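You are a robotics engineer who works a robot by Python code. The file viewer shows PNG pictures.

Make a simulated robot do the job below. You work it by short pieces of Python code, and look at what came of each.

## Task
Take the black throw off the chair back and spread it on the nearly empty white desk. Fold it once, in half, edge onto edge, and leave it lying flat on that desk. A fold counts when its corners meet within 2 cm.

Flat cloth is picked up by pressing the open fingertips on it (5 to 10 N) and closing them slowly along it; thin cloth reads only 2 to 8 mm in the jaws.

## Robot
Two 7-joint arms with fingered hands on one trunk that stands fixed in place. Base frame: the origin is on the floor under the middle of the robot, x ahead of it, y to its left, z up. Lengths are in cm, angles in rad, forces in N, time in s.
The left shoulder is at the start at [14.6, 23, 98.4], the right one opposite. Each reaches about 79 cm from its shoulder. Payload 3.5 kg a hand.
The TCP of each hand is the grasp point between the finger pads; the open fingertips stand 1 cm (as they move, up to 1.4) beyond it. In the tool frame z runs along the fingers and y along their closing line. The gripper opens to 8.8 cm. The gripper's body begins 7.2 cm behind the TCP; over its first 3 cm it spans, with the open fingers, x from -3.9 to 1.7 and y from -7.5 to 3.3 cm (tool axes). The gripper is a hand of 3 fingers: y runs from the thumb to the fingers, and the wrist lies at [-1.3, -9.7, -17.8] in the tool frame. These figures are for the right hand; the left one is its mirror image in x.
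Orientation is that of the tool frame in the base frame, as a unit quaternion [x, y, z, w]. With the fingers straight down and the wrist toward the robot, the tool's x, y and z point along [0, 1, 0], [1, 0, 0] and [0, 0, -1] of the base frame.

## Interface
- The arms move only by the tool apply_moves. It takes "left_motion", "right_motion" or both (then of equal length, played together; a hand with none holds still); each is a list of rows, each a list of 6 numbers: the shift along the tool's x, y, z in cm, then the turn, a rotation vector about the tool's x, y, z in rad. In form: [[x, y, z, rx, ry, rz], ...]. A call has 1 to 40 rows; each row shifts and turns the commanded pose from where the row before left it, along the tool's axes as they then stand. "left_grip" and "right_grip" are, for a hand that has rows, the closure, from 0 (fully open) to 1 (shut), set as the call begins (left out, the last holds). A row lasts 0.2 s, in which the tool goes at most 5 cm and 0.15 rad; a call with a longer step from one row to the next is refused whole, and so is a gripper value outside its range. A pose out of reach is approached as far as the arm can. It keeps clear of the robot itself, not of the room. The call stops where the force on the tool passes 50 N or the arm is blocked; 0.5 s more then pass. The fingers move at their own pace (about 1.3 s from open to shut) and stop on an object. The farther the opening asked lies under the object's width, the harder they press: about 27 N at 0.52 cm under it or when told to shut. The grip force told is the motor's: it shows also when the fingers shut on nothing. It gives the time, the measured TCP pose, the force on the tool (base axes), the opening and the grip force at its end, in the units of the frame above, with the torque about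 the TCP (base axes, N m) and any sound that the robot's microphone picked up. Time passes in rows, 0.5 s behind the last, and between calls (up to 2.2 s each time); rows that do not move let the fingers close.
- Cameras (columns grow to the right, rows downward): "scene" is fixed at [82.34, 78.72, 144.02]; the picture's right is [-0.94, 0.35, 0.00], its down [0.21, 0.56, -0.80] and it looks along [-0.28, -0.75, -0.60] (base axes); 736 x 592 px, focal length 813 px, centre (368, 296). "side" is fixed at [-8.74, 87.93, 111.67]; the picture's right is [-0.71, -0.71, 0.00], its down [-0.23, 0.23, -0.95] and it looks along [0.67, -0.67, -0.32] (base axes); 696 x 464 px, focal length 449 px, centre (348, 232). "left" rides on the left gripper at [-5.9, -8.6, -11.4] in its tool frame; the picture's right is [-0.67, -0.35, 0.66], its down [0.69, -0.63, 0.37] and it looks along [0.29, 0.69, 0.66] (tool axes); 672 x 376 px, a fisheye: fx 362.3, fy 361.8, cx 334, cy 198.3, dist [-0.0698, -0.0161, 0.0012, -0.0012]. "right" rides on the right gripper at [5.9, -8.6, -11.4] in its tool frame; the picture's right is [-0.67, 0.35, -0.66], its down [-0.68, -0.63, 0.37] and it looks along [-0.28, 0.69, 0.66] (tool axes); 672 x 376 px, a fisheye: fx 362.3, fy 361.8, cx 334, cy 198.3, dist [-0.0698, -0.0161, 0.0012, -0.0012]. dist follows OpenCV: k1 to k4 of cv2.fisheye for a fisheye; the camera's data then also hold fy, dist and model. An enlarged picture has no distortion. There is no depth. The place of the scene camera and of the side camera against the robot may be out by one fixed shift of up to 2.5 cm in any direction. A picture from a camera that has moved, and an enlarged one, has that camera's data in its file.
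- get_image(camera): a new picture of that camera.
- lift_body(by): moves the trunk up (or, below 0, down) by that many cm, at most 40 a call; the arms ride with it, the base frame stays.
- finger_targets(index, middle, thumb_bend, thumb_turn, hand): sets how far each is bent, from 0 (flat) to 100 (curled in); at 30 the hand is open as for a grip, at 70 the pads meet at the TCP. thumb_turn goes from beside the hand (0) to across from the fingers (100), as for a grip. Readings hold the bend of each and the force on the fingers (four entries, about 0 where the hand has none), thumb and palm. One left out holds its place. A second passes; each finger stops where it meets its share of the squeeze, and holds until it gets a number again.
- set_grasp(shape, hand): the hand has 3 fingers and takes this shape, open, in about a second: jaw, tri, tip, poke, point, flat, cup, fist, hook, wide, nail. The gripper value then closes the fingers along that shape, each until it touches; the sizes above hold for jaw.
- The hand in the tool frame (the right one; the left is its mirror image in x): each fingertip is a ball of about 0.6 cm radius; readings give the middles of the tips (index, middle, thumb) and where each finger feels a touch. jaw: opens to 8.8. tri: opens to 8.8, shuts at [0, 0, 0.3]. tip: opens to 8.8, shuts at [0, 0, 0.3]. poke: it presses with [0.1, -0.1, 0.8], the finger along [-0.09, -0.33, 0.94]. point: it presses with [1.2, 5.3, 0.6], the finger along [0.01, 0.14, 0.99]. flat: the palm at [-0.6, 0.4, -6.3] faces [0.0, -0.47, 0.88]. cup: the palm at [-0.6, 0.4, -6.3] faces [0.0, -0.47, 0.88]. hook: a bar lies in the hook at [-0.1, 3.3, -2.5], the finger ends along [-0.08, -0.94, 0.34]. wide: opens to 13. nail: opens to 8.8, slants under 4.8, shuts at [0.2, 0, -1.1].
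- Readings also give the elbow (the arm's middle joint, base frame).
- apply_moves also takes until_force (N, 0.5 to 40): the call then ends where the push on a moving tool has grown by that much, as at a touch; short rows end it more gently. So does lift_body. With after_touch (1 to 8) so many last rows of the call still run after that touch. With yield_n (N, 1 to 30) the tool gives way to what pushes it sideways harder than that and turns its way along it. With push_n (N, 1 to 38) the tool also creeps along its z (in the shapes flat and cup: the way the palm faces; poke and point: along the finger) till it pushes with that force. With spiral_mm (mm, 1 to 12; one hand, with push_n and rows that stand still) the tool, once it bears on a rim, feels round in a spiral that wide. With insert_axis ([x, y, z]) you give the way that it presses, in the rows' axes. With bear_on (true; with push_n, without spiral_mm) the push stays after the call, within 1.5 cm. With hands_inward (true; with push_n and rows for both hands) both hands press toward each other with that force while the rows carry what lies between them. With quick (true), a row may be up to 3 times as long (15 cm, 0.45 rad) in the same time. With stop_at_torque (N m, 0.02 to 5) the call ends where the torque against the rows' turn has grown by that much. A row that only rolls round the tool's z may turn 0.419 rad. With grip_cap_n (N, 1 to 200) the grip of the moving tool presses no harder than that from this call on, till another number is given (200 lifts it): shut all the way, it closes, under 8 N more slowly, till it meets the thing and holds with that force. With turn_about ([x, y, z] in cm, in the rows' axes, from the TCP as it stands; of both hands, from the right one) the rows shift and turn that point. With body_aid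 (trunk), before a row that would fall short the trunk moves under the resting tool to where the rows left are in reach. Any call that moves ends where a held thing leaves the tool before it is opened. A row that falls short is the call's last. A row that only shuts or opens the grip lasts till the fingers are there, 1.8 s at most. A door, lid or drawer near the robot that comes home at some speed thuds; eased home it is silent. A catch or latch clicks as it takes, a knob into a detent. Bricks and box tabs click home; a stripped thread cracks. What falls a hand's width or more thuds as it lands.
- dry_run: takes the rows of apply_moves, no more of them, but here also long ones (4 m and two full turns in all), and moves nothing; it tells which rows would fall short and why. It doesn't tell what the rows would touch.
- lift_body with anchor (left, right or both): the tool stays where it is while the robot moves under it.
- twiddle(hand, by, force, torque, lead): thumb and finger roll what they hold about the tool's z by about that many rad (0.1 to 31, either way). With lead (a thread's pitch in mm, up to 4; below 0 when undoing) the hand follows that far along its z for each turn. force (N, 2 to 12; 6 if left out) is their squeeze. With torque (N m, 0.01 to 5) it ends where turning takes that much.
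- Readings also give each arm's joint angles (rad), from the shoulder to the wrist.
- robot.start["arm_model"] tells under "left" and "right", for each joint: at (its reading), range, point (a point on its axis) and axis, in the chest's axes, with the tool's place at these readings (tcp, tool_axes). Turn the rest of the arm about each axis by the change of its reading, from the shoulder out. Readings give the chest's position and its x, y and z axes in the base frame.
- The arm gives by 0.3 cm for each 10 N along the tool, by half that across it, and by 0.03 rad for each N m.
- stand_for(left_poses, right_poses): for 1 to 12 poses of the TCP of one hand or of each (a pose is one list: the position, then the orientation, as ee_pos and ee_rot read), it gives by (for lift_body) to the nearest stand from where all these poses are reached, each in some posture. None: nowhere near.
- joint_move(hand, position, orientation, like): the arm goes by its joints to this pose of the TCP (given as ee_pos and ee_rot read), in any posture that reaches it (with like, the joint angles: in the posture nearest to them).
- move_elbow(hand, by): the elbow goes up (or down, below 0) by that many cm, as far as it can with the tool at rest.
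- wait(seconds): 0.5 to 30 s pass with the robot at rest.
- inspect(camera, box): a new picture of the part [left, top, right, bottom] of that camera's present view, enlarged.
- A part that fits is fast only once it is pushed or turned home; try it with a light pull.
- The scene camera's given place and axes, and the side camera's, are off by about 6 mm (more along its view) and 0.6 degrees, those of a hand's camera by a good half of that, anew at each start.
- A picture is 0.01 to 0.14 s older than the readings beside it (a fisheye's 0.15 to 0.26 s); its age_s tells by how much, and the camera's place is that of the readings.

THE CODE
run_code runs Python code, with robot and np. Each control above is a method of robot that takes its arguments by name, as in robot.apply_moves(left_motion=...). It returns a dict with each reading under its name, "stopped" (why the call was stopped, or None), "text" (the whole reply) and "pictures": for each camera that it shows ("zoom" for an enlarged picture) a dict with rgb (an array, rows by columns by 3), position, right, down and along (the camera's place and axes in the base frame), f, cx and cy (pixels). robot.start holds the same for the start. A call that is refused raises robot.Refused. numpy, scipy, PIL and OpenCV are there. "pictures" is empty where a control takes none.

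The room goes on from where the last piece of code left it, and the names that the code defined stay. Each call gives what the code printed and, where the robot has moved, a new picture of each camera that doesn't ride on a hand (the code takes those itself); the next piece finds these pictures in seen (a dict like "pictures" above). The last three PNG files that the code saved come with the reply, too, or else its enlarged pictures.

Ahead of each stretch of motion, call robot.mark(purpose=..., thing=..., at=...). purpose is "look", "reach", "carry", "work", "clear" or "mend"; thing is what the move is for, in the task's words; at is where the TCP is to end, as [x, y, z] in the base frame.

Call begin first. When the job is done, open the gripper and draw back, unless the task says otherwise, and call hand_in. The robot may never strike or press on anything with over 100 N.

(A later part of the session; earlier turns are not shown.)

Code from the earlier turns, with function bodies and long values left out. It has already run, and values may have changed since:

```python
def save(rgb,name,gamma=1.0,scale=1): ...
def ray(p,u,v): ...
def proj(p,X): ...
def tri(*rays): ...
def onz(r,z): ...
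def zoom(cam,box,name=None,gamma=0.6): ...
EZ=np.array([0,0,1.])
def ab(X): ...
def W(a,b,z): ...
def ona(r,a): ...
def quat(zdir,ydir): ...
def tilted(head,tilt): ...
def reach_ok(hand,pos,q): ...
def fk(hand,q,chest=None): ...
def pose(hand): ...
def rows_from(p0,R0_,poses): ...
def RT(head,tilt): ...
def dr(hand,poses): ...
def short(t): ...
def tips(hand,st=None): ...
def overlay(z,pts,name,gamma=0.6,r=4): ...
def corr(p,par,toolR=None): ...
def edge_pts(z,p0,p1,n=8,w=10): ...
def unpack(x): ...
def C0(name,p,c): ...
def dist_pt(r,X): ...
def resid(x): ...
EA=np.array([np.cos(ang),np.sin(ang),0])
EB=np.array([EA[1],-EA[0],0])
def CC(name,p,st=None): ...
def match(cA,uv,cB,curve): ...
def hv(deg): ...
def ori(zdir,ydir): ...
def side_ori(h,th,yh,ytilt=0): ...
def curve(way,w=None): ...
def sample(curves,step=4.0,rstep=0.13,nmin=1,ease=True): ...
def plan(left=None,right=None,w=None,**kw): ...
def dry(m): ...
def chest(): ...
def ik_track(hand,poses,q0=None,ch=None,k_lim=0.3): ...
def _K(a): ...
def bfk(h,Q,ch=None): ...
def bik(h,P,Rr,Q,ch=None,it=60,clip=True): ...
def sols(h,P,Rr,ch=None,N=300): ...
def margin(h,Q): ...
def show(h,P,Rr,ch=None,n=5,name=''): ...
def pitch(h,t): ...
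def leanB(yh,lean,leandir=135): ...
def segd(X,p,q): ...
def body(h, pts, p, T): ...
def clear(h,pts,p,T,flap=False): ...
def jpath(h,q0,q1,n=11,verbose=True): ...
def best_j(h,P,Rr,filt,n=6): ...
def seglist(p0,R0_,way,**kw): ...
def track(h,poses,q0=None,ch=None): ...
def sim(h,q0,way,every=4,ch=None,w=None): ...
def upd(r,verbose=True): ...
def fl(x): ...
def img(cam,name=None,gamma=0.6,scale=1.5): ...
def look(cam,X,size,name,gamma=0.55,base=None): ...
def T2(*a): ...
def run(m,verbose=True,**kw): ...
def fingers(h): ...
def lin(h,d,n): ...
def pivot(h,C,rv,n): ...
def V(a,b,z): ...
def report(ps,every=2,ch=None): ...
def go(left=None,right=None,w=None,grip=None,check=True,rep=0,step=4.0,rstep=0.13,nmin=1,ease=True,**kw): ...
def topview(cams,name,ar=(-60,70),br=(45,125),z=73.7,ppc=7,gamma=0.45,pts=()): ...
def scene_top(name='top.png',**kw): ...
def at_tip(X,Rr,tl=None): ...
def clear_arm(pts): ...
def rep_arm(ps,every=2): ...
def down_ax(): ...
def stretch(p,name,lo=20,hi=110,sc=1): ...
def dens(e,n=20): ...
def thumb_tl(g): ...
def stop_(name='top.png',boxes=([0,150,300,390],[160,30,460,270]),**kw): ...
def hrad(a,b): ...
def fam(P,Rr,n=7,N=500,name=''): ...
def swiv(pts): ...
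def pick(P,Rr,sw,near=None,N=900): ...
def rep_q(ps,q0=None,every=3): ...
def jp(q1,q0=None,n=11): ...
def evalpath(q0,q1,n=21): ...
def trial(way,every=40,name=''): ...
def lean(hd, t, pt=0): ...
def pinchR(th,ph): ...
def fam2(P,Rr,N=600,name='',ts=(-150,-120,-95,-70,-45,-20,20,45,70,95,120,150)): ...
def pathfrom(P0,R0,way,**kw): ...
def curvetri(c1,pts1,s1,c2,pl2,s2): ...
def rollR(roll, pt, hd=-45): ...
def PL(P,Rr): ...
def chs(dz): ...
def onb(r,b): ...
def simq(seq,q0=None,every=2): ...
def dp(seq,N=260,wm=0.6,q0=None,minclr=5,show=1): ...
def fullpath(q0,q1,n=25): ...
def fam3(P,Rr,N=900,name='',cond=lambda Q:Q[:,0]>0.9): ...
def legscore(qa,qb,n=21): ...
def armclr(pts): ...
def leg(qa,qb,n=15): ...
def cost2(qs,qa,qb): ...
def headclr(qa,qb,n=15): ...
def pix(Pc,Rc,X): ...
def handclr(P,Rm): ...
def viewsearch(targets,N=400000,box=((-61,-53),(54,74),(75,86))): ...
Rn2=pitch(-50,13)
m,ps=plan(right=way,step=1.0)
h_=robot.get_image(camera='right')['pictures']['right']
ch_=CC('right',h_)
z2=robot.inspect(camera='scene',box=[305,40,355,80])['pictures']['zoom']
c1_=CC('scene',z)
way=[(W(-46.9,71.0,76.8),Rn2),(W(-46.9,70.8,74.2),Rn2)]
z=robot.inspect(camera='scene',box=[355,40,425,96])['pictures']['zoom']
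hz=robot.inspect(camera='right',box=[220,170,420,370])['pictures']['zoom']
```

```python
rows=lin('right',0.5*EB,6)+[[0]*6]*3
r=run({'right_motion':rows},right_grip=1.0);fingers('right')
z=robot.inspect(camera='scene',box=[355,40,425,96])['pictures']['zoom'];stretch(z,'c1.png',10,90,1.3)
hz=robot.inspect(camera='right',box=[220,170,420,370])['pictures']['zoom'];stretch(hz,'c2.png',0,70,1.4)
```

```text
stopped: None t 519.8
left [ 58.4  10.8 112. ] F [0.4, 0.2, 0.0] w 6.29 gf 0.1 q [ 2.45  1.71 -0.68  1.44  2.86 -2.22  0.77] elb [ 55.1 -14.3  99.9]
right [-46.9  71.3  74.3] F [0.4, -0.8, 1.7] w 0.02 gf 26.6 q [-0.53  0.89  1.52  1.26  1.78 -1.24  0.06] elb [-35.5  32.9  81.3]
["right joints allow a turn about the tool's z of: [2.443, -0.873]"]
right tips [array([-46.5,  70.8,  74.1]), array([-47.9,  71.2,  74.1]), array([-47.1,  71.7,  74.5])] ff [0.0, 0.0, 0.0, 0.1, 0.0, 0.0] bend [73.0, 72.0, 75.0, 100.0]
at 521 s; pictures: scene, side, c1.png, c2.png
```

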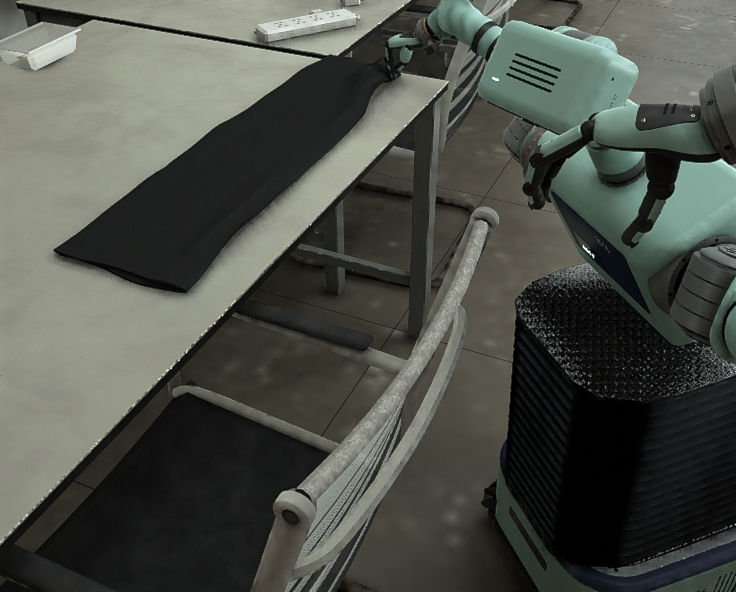

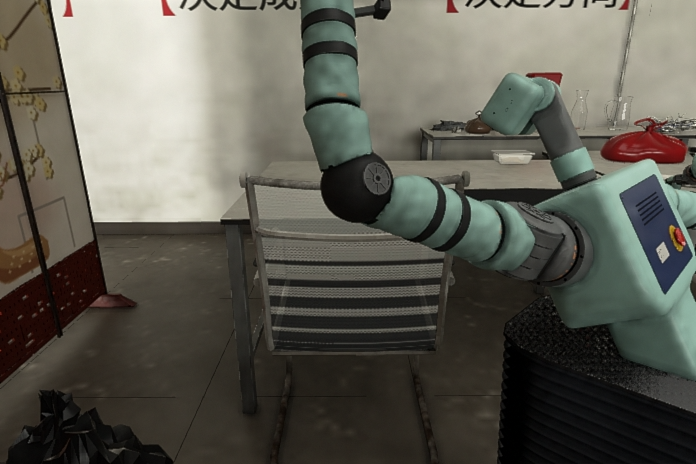

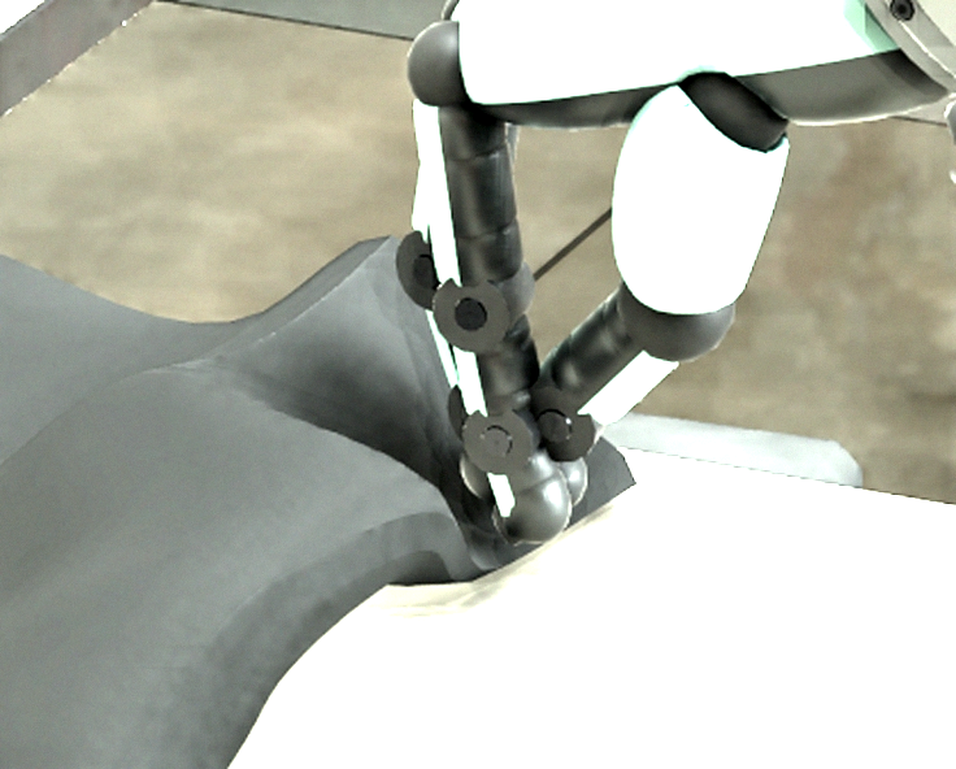

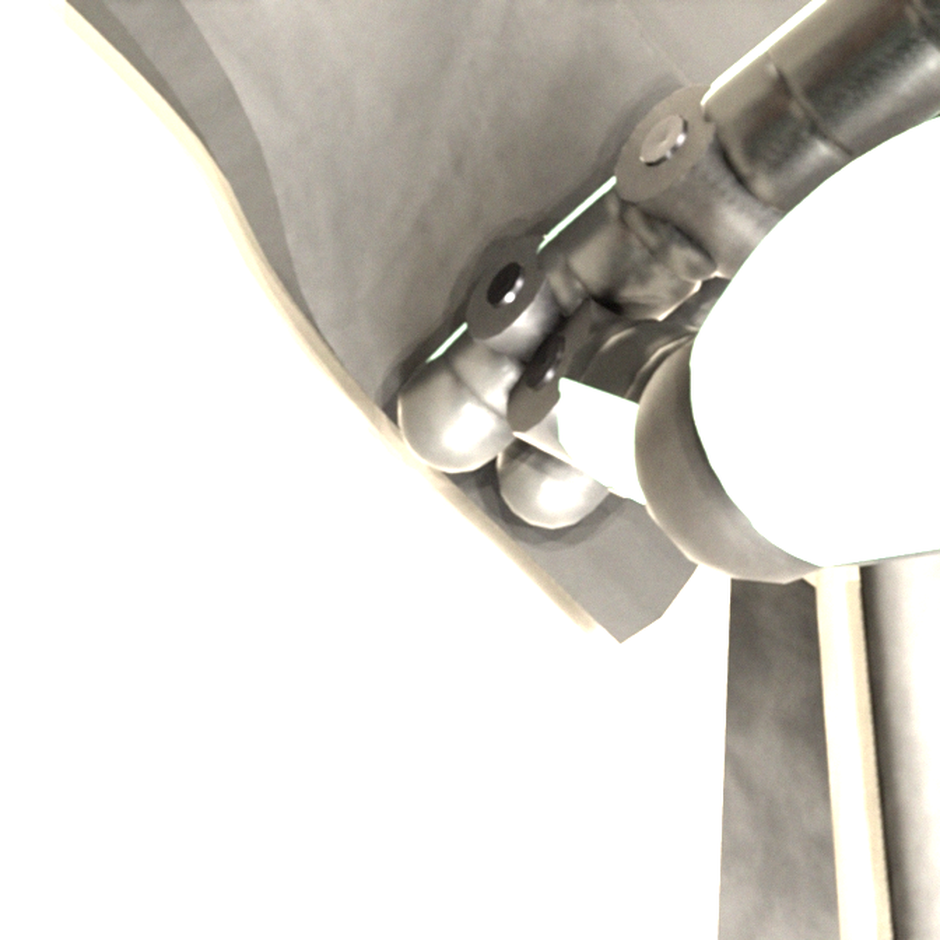

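```python
p,Rr=pose('right');Ra=pitch(-131,0)
robot.mark(purpose='mend',thing='black throw, tuck in the crease',at=list(map(float,W(-45,71.5,79.3))))
r=run({'right_motion':lin('right',2.2*EZ-0.5*EB,2)})
way=[(W(-46.3,70.3,79.3),pitch(-75,8)),(W(-45,71.3,79.6),Ra)]
m,ps=plan(right=way,step=2,rstep=0.14);_=rep_q(ps,every=20)
r=go(right=way,step=2,rstep=0.14,grip=0.42);fingers('right')
z=robot.inspect(camera='scene',box=[345,45,415,101])['pictures']['zoom'];stretch(z,'c1.png',10,90,1.3)
h_=robot.get_image(camera='right')['pictures']['right'];stretch(h_,'c2.png',0,90,1.7);ch_=CC('right',h_)
z2=robot.inspect(camera='scene',box=[305,40,355,80])['pictures']['zoom'];stretch(z2,'c3.png',10,80,1.3)
```

```text
stopped: None t 522.9
left [ 58.4  10.9 112. ] F [-0.8, -0.8, 0.4] w 6.29 gf 0.1 q [ 2.45  1.71 -0.68  1.44  2.86 -2.22  0.77] elb [ 55.1 -14.3  99.9]
right [-46.8  70.9  76.4] F [-0.1, 0.2, -0.1] w 0.02 gf 27.0 q [-0.58  0.9   1.56  1.27  1.81 -1.27  0.09] elb [-35.5  32.6  82.5]
["right joints allow a turn about the tool's z of: [2.443, -0.873]"]
12 [-45.   71.3  79.6] el [-32.  41.  96.] sw75 [-1.15  1.33  1.44  1.19  1.82 -1.84  2.08] e0.0 desk 18.1 chair 39.2
stopped: None t 526.0
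left [ 58.5  10.8 112.1] F [-0.5, 0.4, -0.1] w 6.29 gf 0.1 q [ 2.44  1.71 -0.68  1.44  2.86 -2.21  0.76] elb [ 54.9 -14.4  99.9]
right [-45.   71.4  79.5] F [-0.4, 0.4, 0.0] w 5.19 gf 0.0 q [-0.83  1.3   1.46  1.19  1.68 -2.09  2.12] elb [-33.1  41.1  91.5]
["right joints allow a turn about the tool's z of: [0.698, -2.094]"]
right tips [array([-48.1,  72.1,  79.2]), array([-48.2,  70.6,  79.3]), array([-41.7,  71.1,  79.1])] ff [0.0, 0.0, 0.1, 0.0, 0.0, 0.1] bend [47.0, 47.0, 46.0, 100.0]
at 526 s; pictures: scene, side, c1.png, c2.png, c3.png
```

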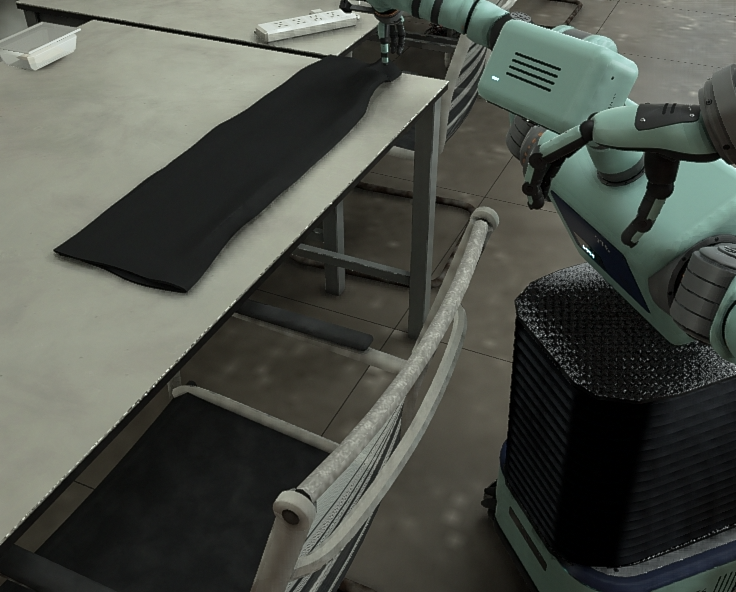

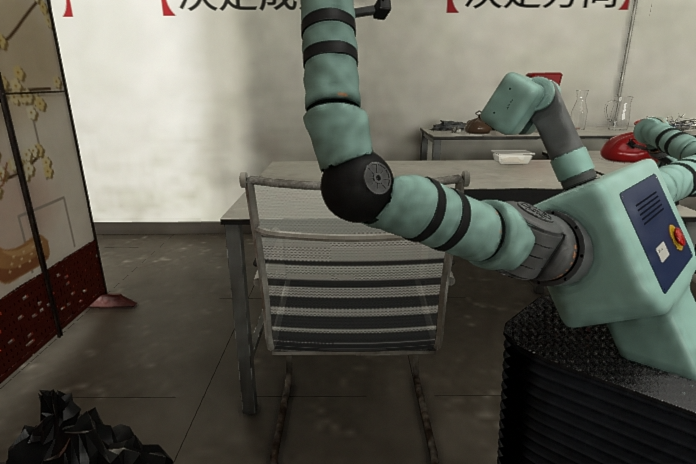

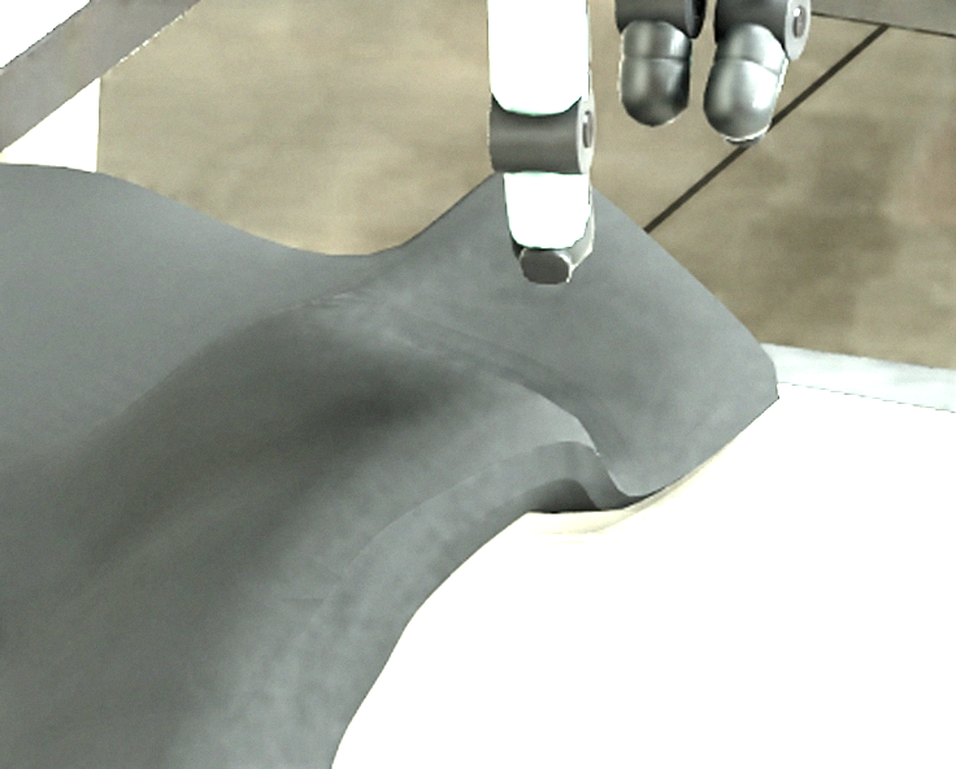

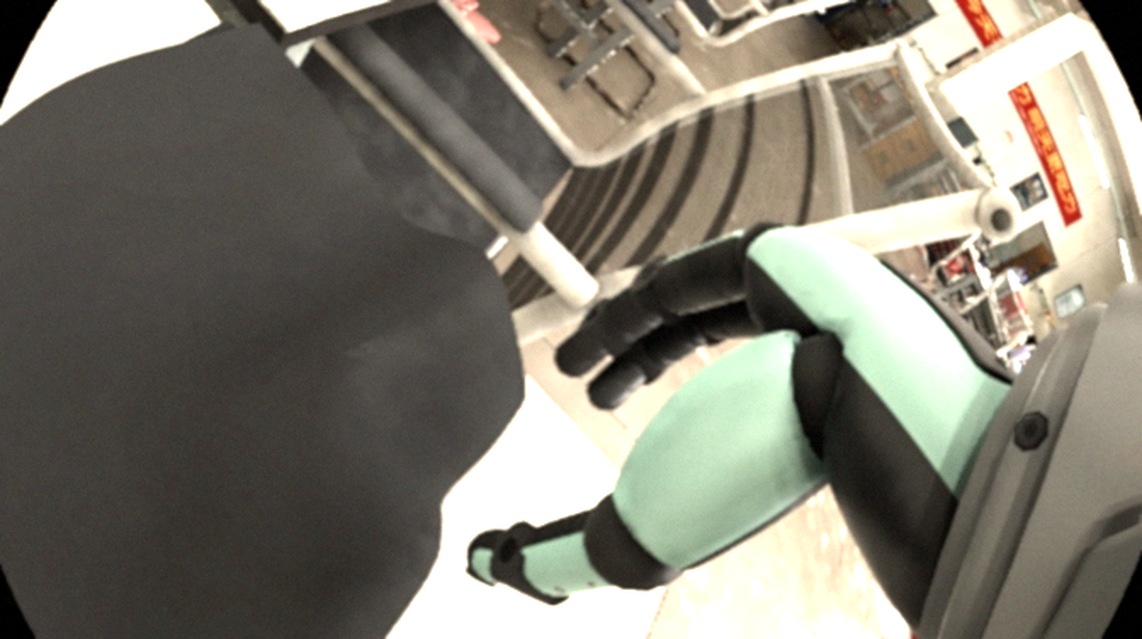

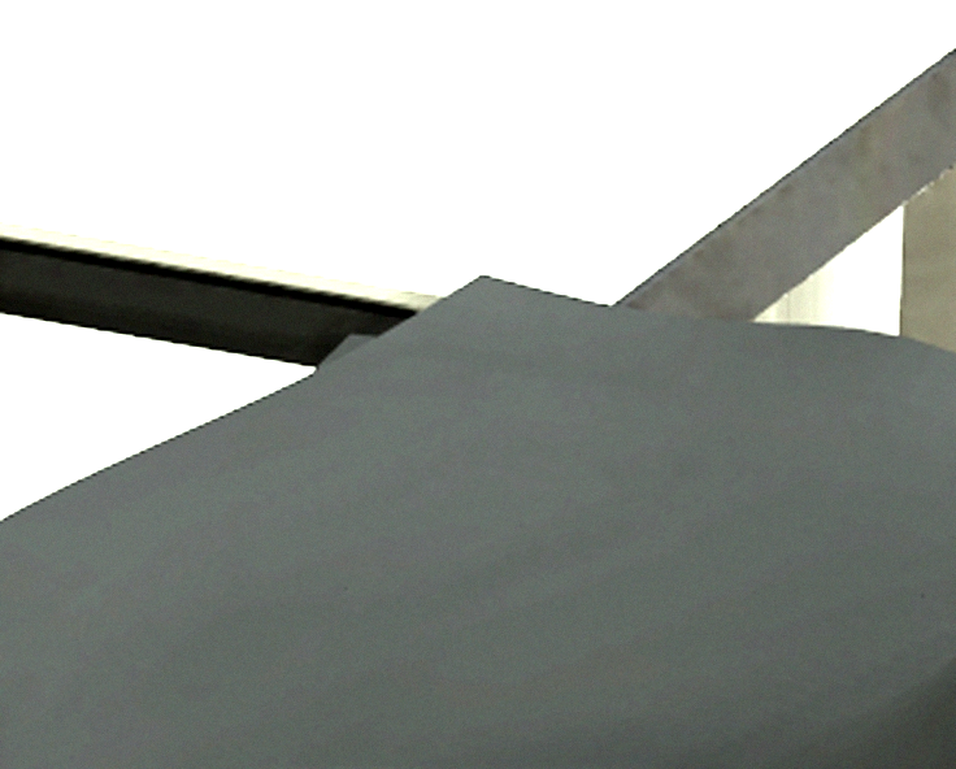

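```python
c1_=CC('scene',z)
curvetri(c1_,[(345,600),(420,540),(500,480),(575,455),(600,470),(635,500),(700,465),(778,398)],1.3,ch_,[(340,690),(385,638),(420,585),(440,545),(442,500),(465,472),(490,445),(523,398),(524,380)],1.7)
print([ab(onz(ray(ch_,u/1.7,v/1.7),75)) for u,v in [(385,638),(420,585),(440,545),(442,500),(465,472),(490,445),(523,398)]])
```

```text
(345, 600) (array([-37.1,  71.7,  75.5]), [0.71, 0.71]) [340. 690.]
(420, 540) (array([-37.4,  71.3,  76.1]), [0.0, 0.0]) [340. 690.]
(500, 480) (array([-40. ,  71.1,  76.2]), [0.01, 0.01]) [396. 622.]
(575, 455) (array([-42.7,  71. ,  75.6]), [0.0, 0.0]) [438. 548.]
(600, 470) (array([-44.6,  71.4,  74.6]), [0.0, 0.0]) [444. 497.]
(635, 500) (array([-45.4,  71. ,  73.8]), [0.0, 0.0]) [450. 490.]
(700, 465) (array([-47.5,  70.8,  73.7]), [0.01, 0.01]) [483. 452.]
(778, 398) (array([-50.9,  70.8,  73.6]), [0.0, 0.0]) [523. 392.]
[array([-39.7,  70.6,  75. ]), array([-41.7,  70.6,  75. ]), array([-43.1,  70.8,  75. ]), array([-44.3,  71.5,  75. ]), array([-45.6,  71.4,  75. ]), array([-47. ,  71.2,  75. ]), array([-49.4,  71.2,  75. ])]
at 526 s; pictures: none, as the robot has not moved
```

```python
Ra=pitch(-135,0)
way=[(W(-47.2,71.9,77.3),Ra),(W(-47.3,72.0,75.4),Ra)]
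robot.mark(purpose='mend',thing='black throw, tuck in the crease',at=list(map(float,W(-47.3,72.0,74.7))))
r=go(right=way,step=0.9,grip=0.53)
r=run({'right_motion':lin('right',-1.2*EZ,6)},until_force=6);fingers('right')
z=robot.inspect(camera='scene',box=[355,45,425,101])['pictures']['zoom'];stretch(z,'c1.png',10,90,1.3)
hz=robot.inspect(camera='right',box=[220,170,420,370])['pictures']['zoom'];stretch(hz,'c2.png',0,90,1.4)
```

```text
stopped: None t 527.7
left [ 58.5  10.8 112.1] F [-0.4, 0.1, -0.2] w 6.29 gf 0.1 q [ 2.44  1.71 -0.68  1.44  2.86 -2.21  0.76] elb [ 54.9 -14.4  99.9]
right [-47.3  72.   75.5] F [-0.3, -0.7, -0.4] w 4.04 gf 0.0 q [-0.74  1.33  1.3   1.05  1.6  -1.96  2.07] elb [-32.5  42.5  90.3]
["right joints allow a turn about the tool's z of: [0.524, -1.92]"]
stopped: stopped in row 6 (right hand): the force on the tool changed by as much as was asked; the commanded pose now lies on the row's line, as far along as the tool got t 529.7
left [ 58.5  10.8 112. ] F [-0.5, -0.5, -0.4] w 6.29 gf 0.2 q [ 2.44  1.71 -0.68  1.44  2.86 -2.21  0.76] elb [ 54.9 -14.4  99.9]
right [-47.4  71.9  74.6] F [0.5, -0.3, 5.1] w 4.03 gf 0.0 q [-0.72  1.32  1.26  1.06  1.6  -1.94  2.07] elb [-32.6  42.4  90. ]
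["right joints allow a turn about the tool's z of: [0.524, -1.92]", "stopped in row 6 (right hand): the force on the tool changed by as much as was asked; the commanded pose now lies on the row's line, as far along as the tool got"]
right tips [array([-49.9,  72.3,  74.2]), array([-49.9,  70.8,  74.2]), array([-44.7,  71.9,  74.4])] ff [0.1, 0.0, 0.0, 0.1, 0.0, 0.0] bend [51.0, 51.0, 51.0, 100.0]
at 530 s; pictures: scene, side, c1.png, c2.png
```

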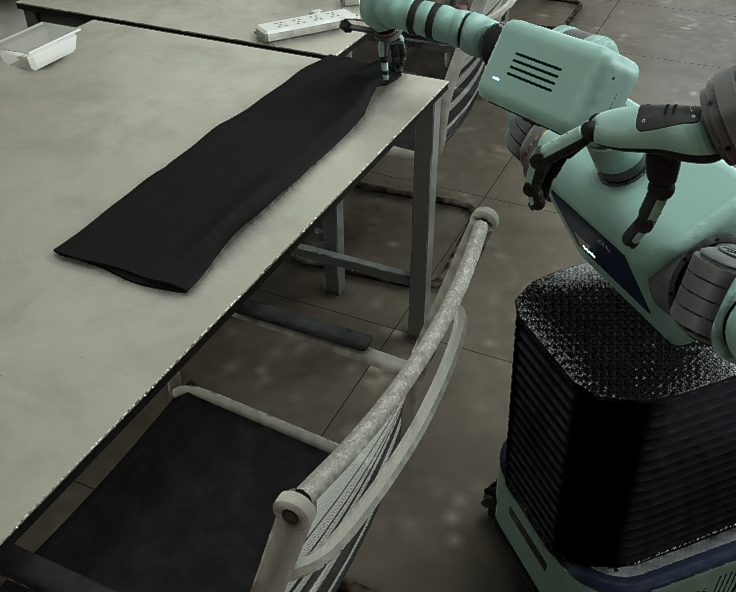

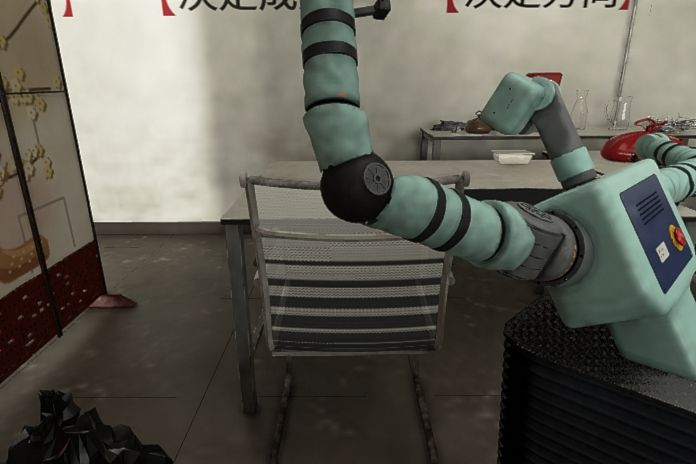

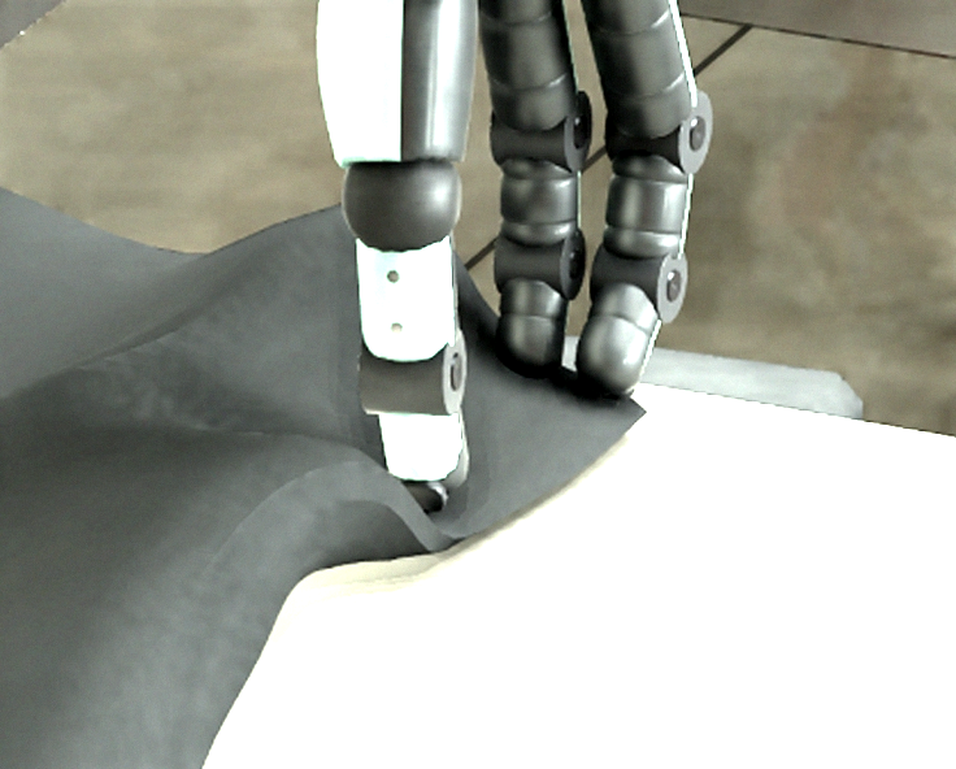

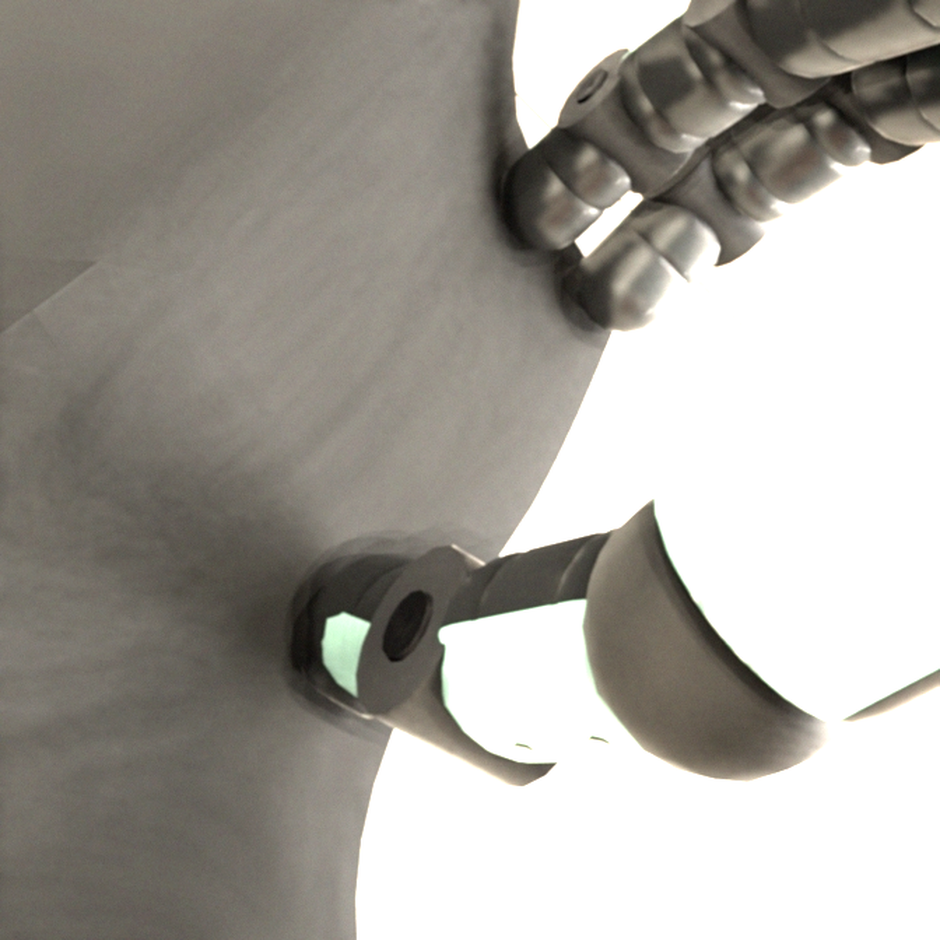

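```python
rows=lin('right',0.8*EA,8)+[[0]*6]*4
r=run({'right_motion':rows},right_grip=1.0,push_n=7);fingers('right')
z=robot.inspect(camera='scene',box=[355,45,425,101])['pictures']['zoom'];stretch(z,'c1.png',10,90,1.3)
hz=robot.inspect(camera='right',box=[220,170,420,370])['pictures']['zoom'];stretch(hz,'c2.png',0,90,1.4)
```

```text
stopped: None t 532.6
left [ 58.6  10.8 111.9] F [0.1, 0.0, 0.2] w 6.29 gf 0.1 q [ 2.44  1.71 -0.68  1.44  2.86 -2.21  0.76] elb [ 54.9 -14.4  99.9]
right [-46.6  71.9  74.5] F [-1.2, 0.1, 8.8] w 0.7 gf 27.0 q [-0.73  1.32  1.26  1.1   1.61 -1.96  2.11] elb [-32.7  42.4  89.8]
["right joints allow a turn about the tool's z of: [0.524, -1.92]"]
right tips [array([-47.3,  72.2,  74.3]), array([-47. ,  70.7,  74.2]), array([-45.5,  72.1,  74.5])] ff [0.0, 0.1, 0.0, 0.1, 0.0, 0.0] bend [70.0, 70.0, 62.0, 100.0]
at 533 s; pictures: scene, side, c1.png, c2.png
```

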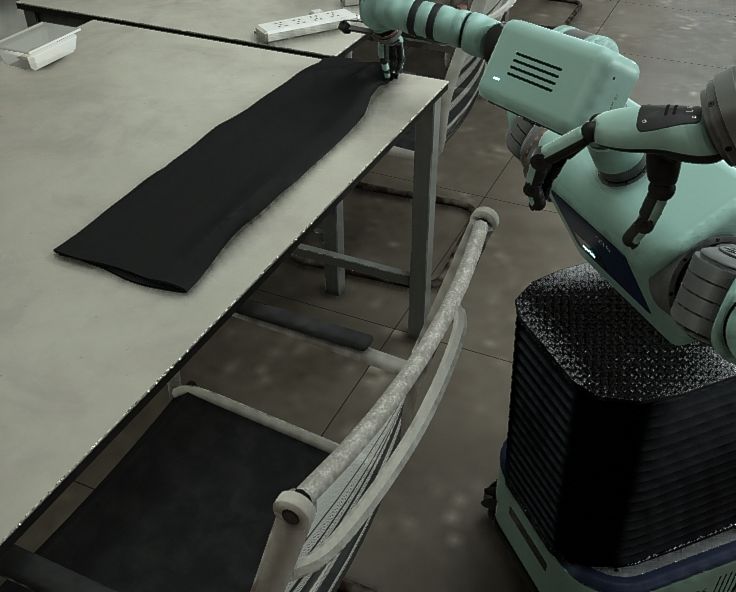

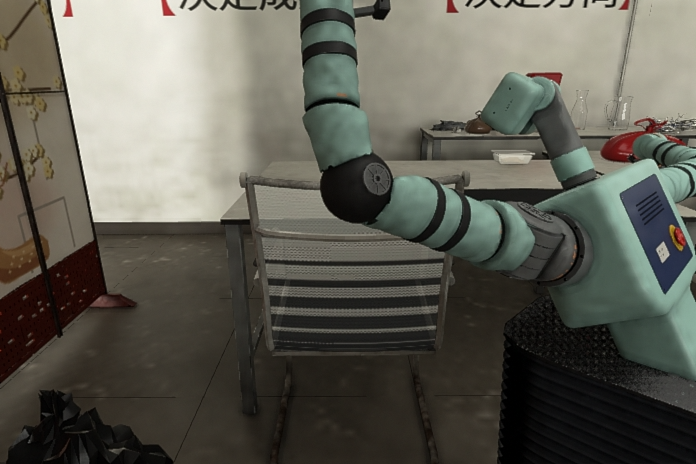

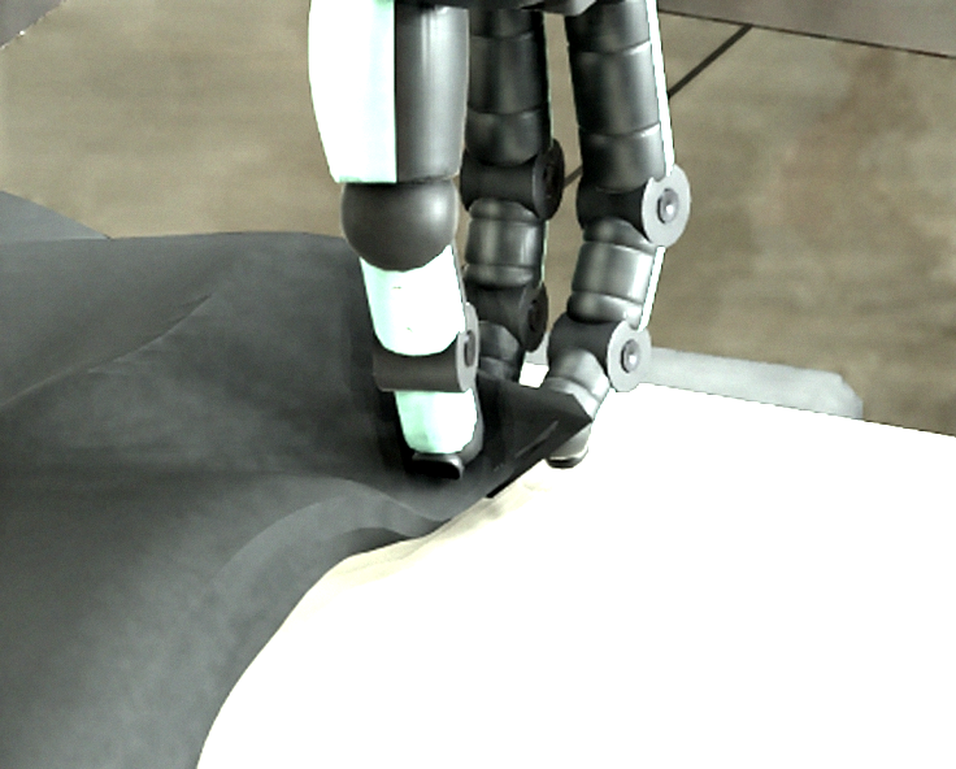

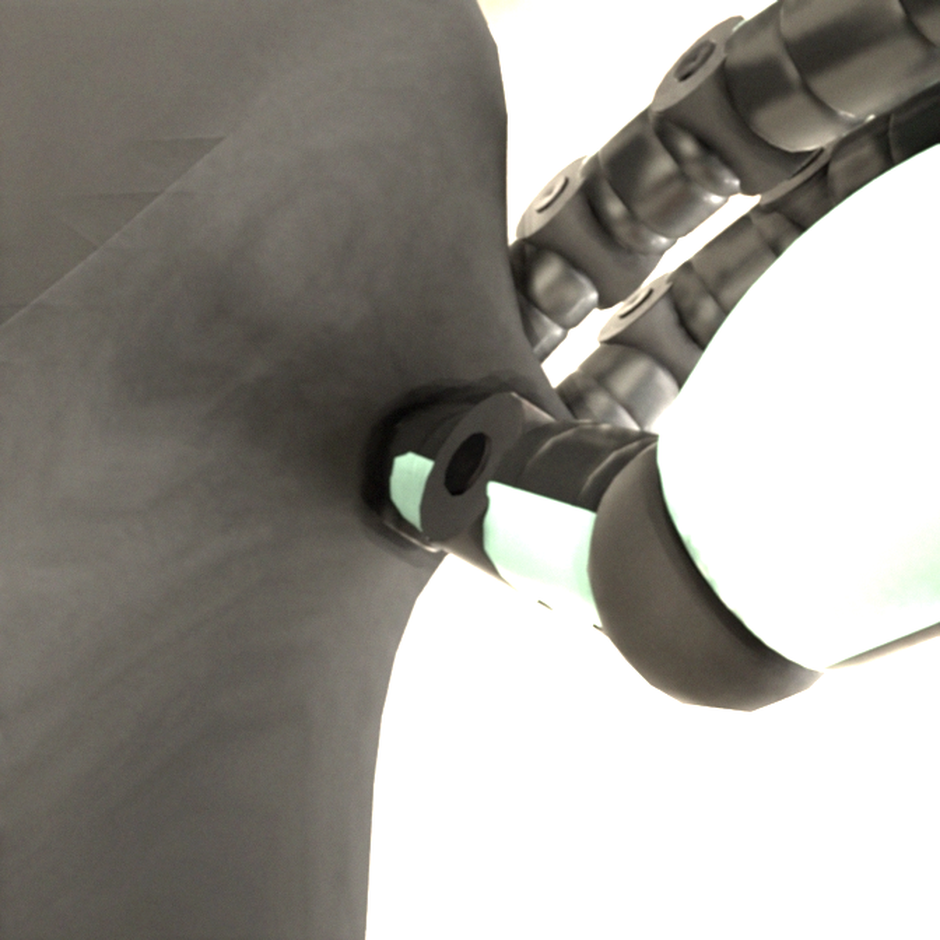

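```python
way=[(W(-46.8,72.8,78),Ra),(W(-47.2,75.3,82.0),Ra)]
robot.mark(purpose='mend',thing='black throw, tuck in the crease',at=list(map(float,way[-1][0])))
r=go(right=way,step=1.0);fingers('right')
z=robot.inspect(camera='scene',box=[290,20,430,132])['pictures']['zoom'];stretch(z,'c1.png',5,80,1.4)
h_=robot.get_image(camera='right')['pictures']['right'];stretch(h_,'c2.png',0,90,1.7);ch_=CC('right',h_)
z2=robot.inspect(camera='scene',box=[305,40,355,80])['pictures']['zoom'];stretch(z2,'c3.png',10,80,1.3)
```

```text
stopped: None t 535.0
left [ 58.6  11.1 111.6] F [0.0, -0.1, -0.9] w 6.29 gf 0.1 q [ 2.43  1.72 -0.67  1.45  2.85 -2.19  0.75] elb [ 55.  -14.7  99.8]
right [-47.2  75.3  81.8] F [0.3, 0.7, -1.1] w 0.0 gf 27.1 q [-0.76  1.56  1.43  0.68  1.57 -1.99  1.89] elb [-28.4  47.6  92.9]
["right joints allow a turn about the tool's z of: [0.175, -1.571]"]
right tips [array([-47.6,  75.9,  81.5]), array([-47.4,  74.3,  81.3]), array([-46. ,  75.8,  81.6])] ff [0.1, 0.0, 0.1, 0.0, 0.0, 0.0] bend [71.0, 71.0, 64.0, 99.0]
at 535 s; pictures: scene, side, c1.png, c2.png, c3.png
```

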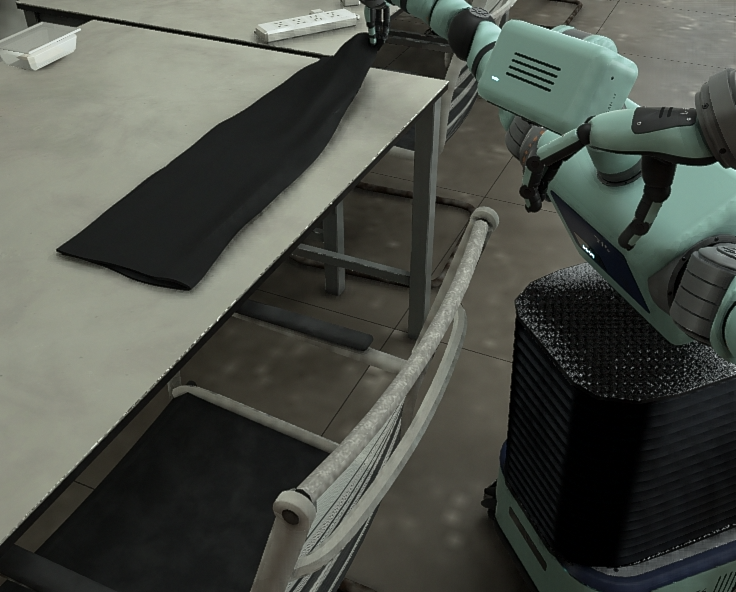

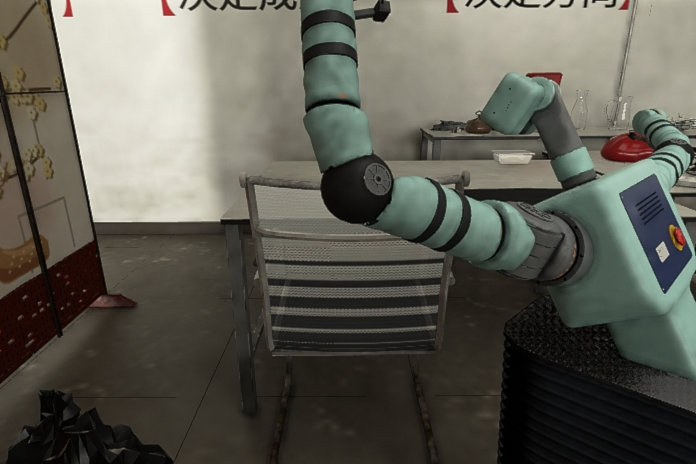

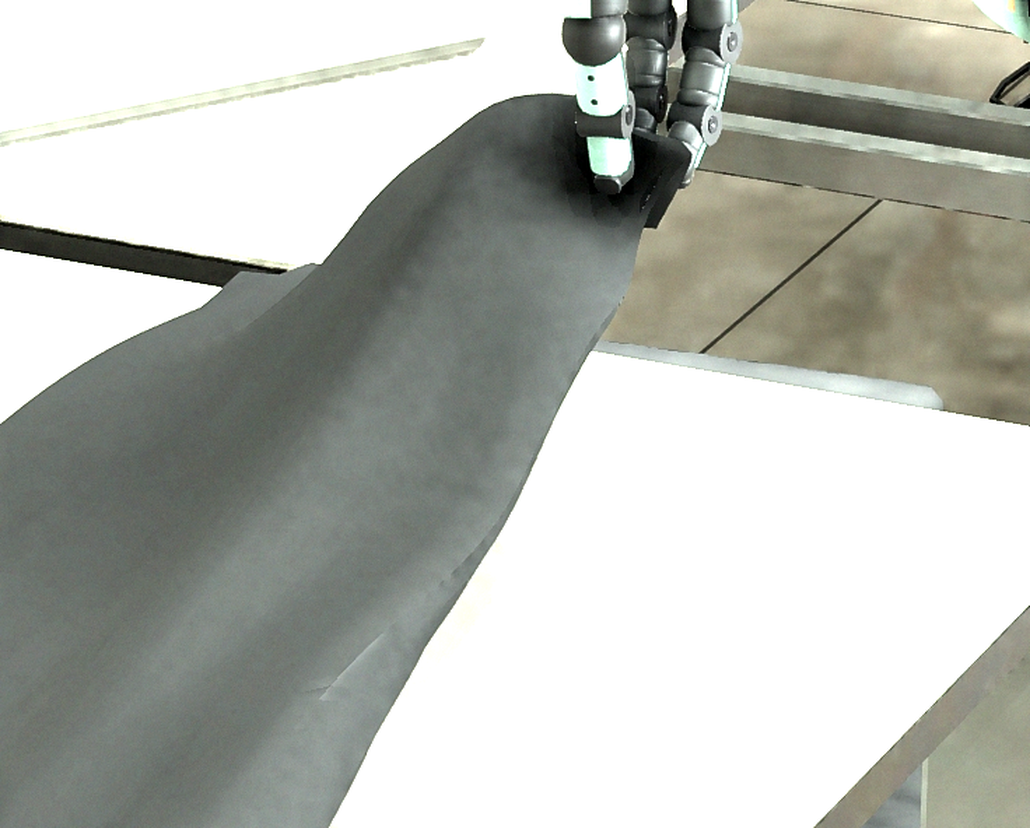

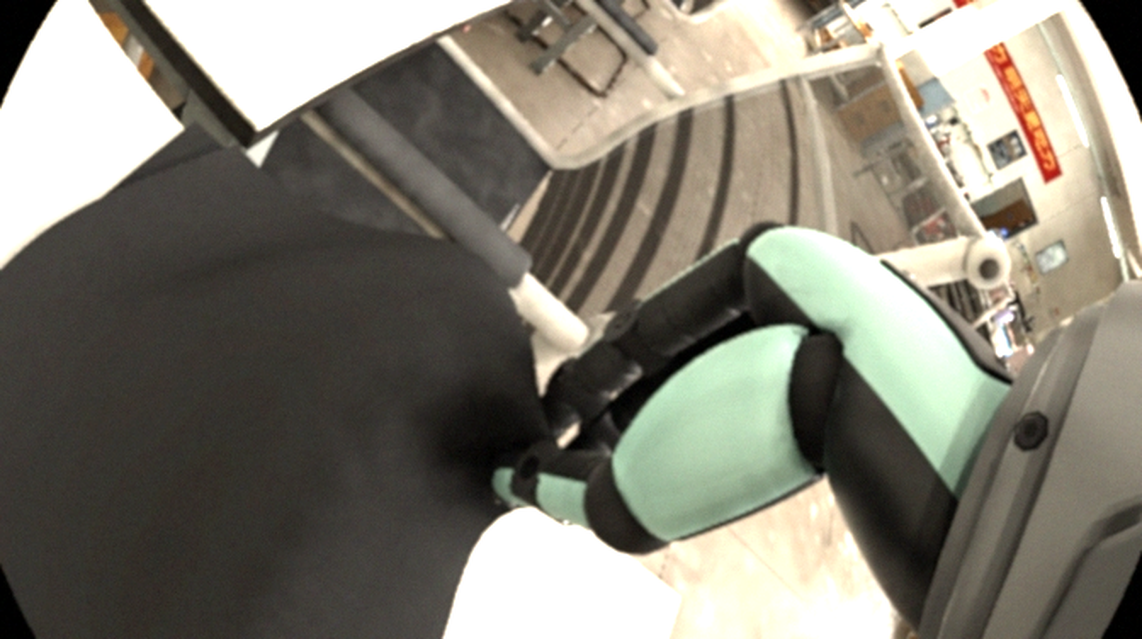

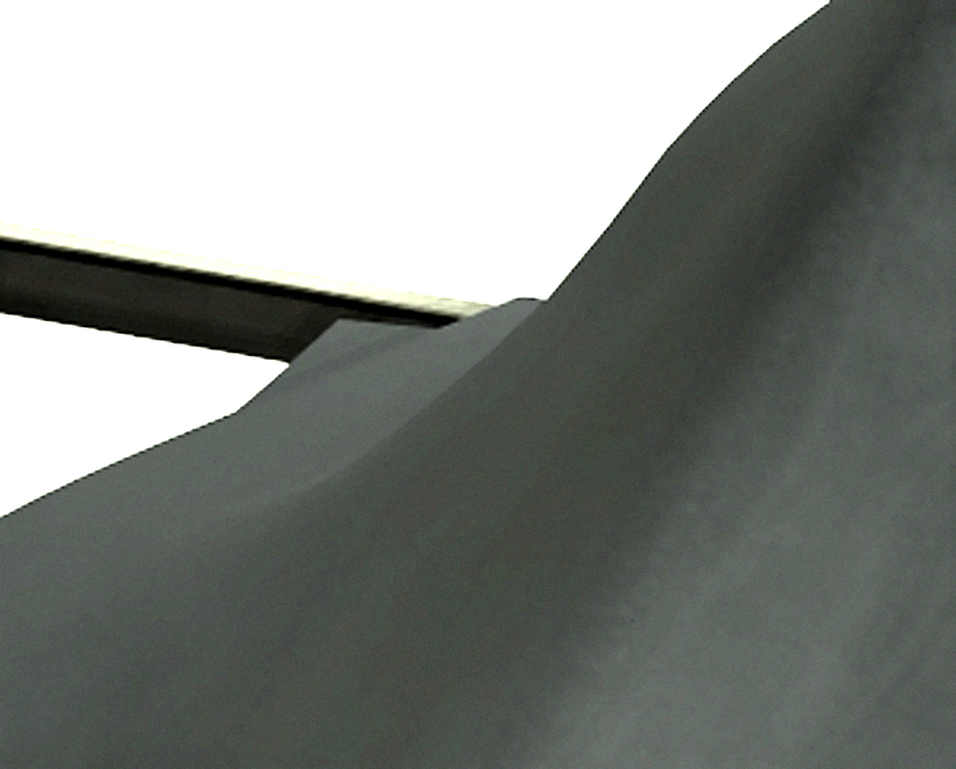

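```python
zd=robot.inspect(camera='scene',box=[30,210,130,290])['pictures']['zoom'];stretch(zd,'d0.png',10,120,1.3)
cs=stop_()
z=robot.inspect(camera='scene',box=[280,50,400,146])['pictures']['zoom'];stretch(z,'c1.png',5,200,1.4)
```

```text
at 535 s; pictures: d0.png, top.png, c1.png
```

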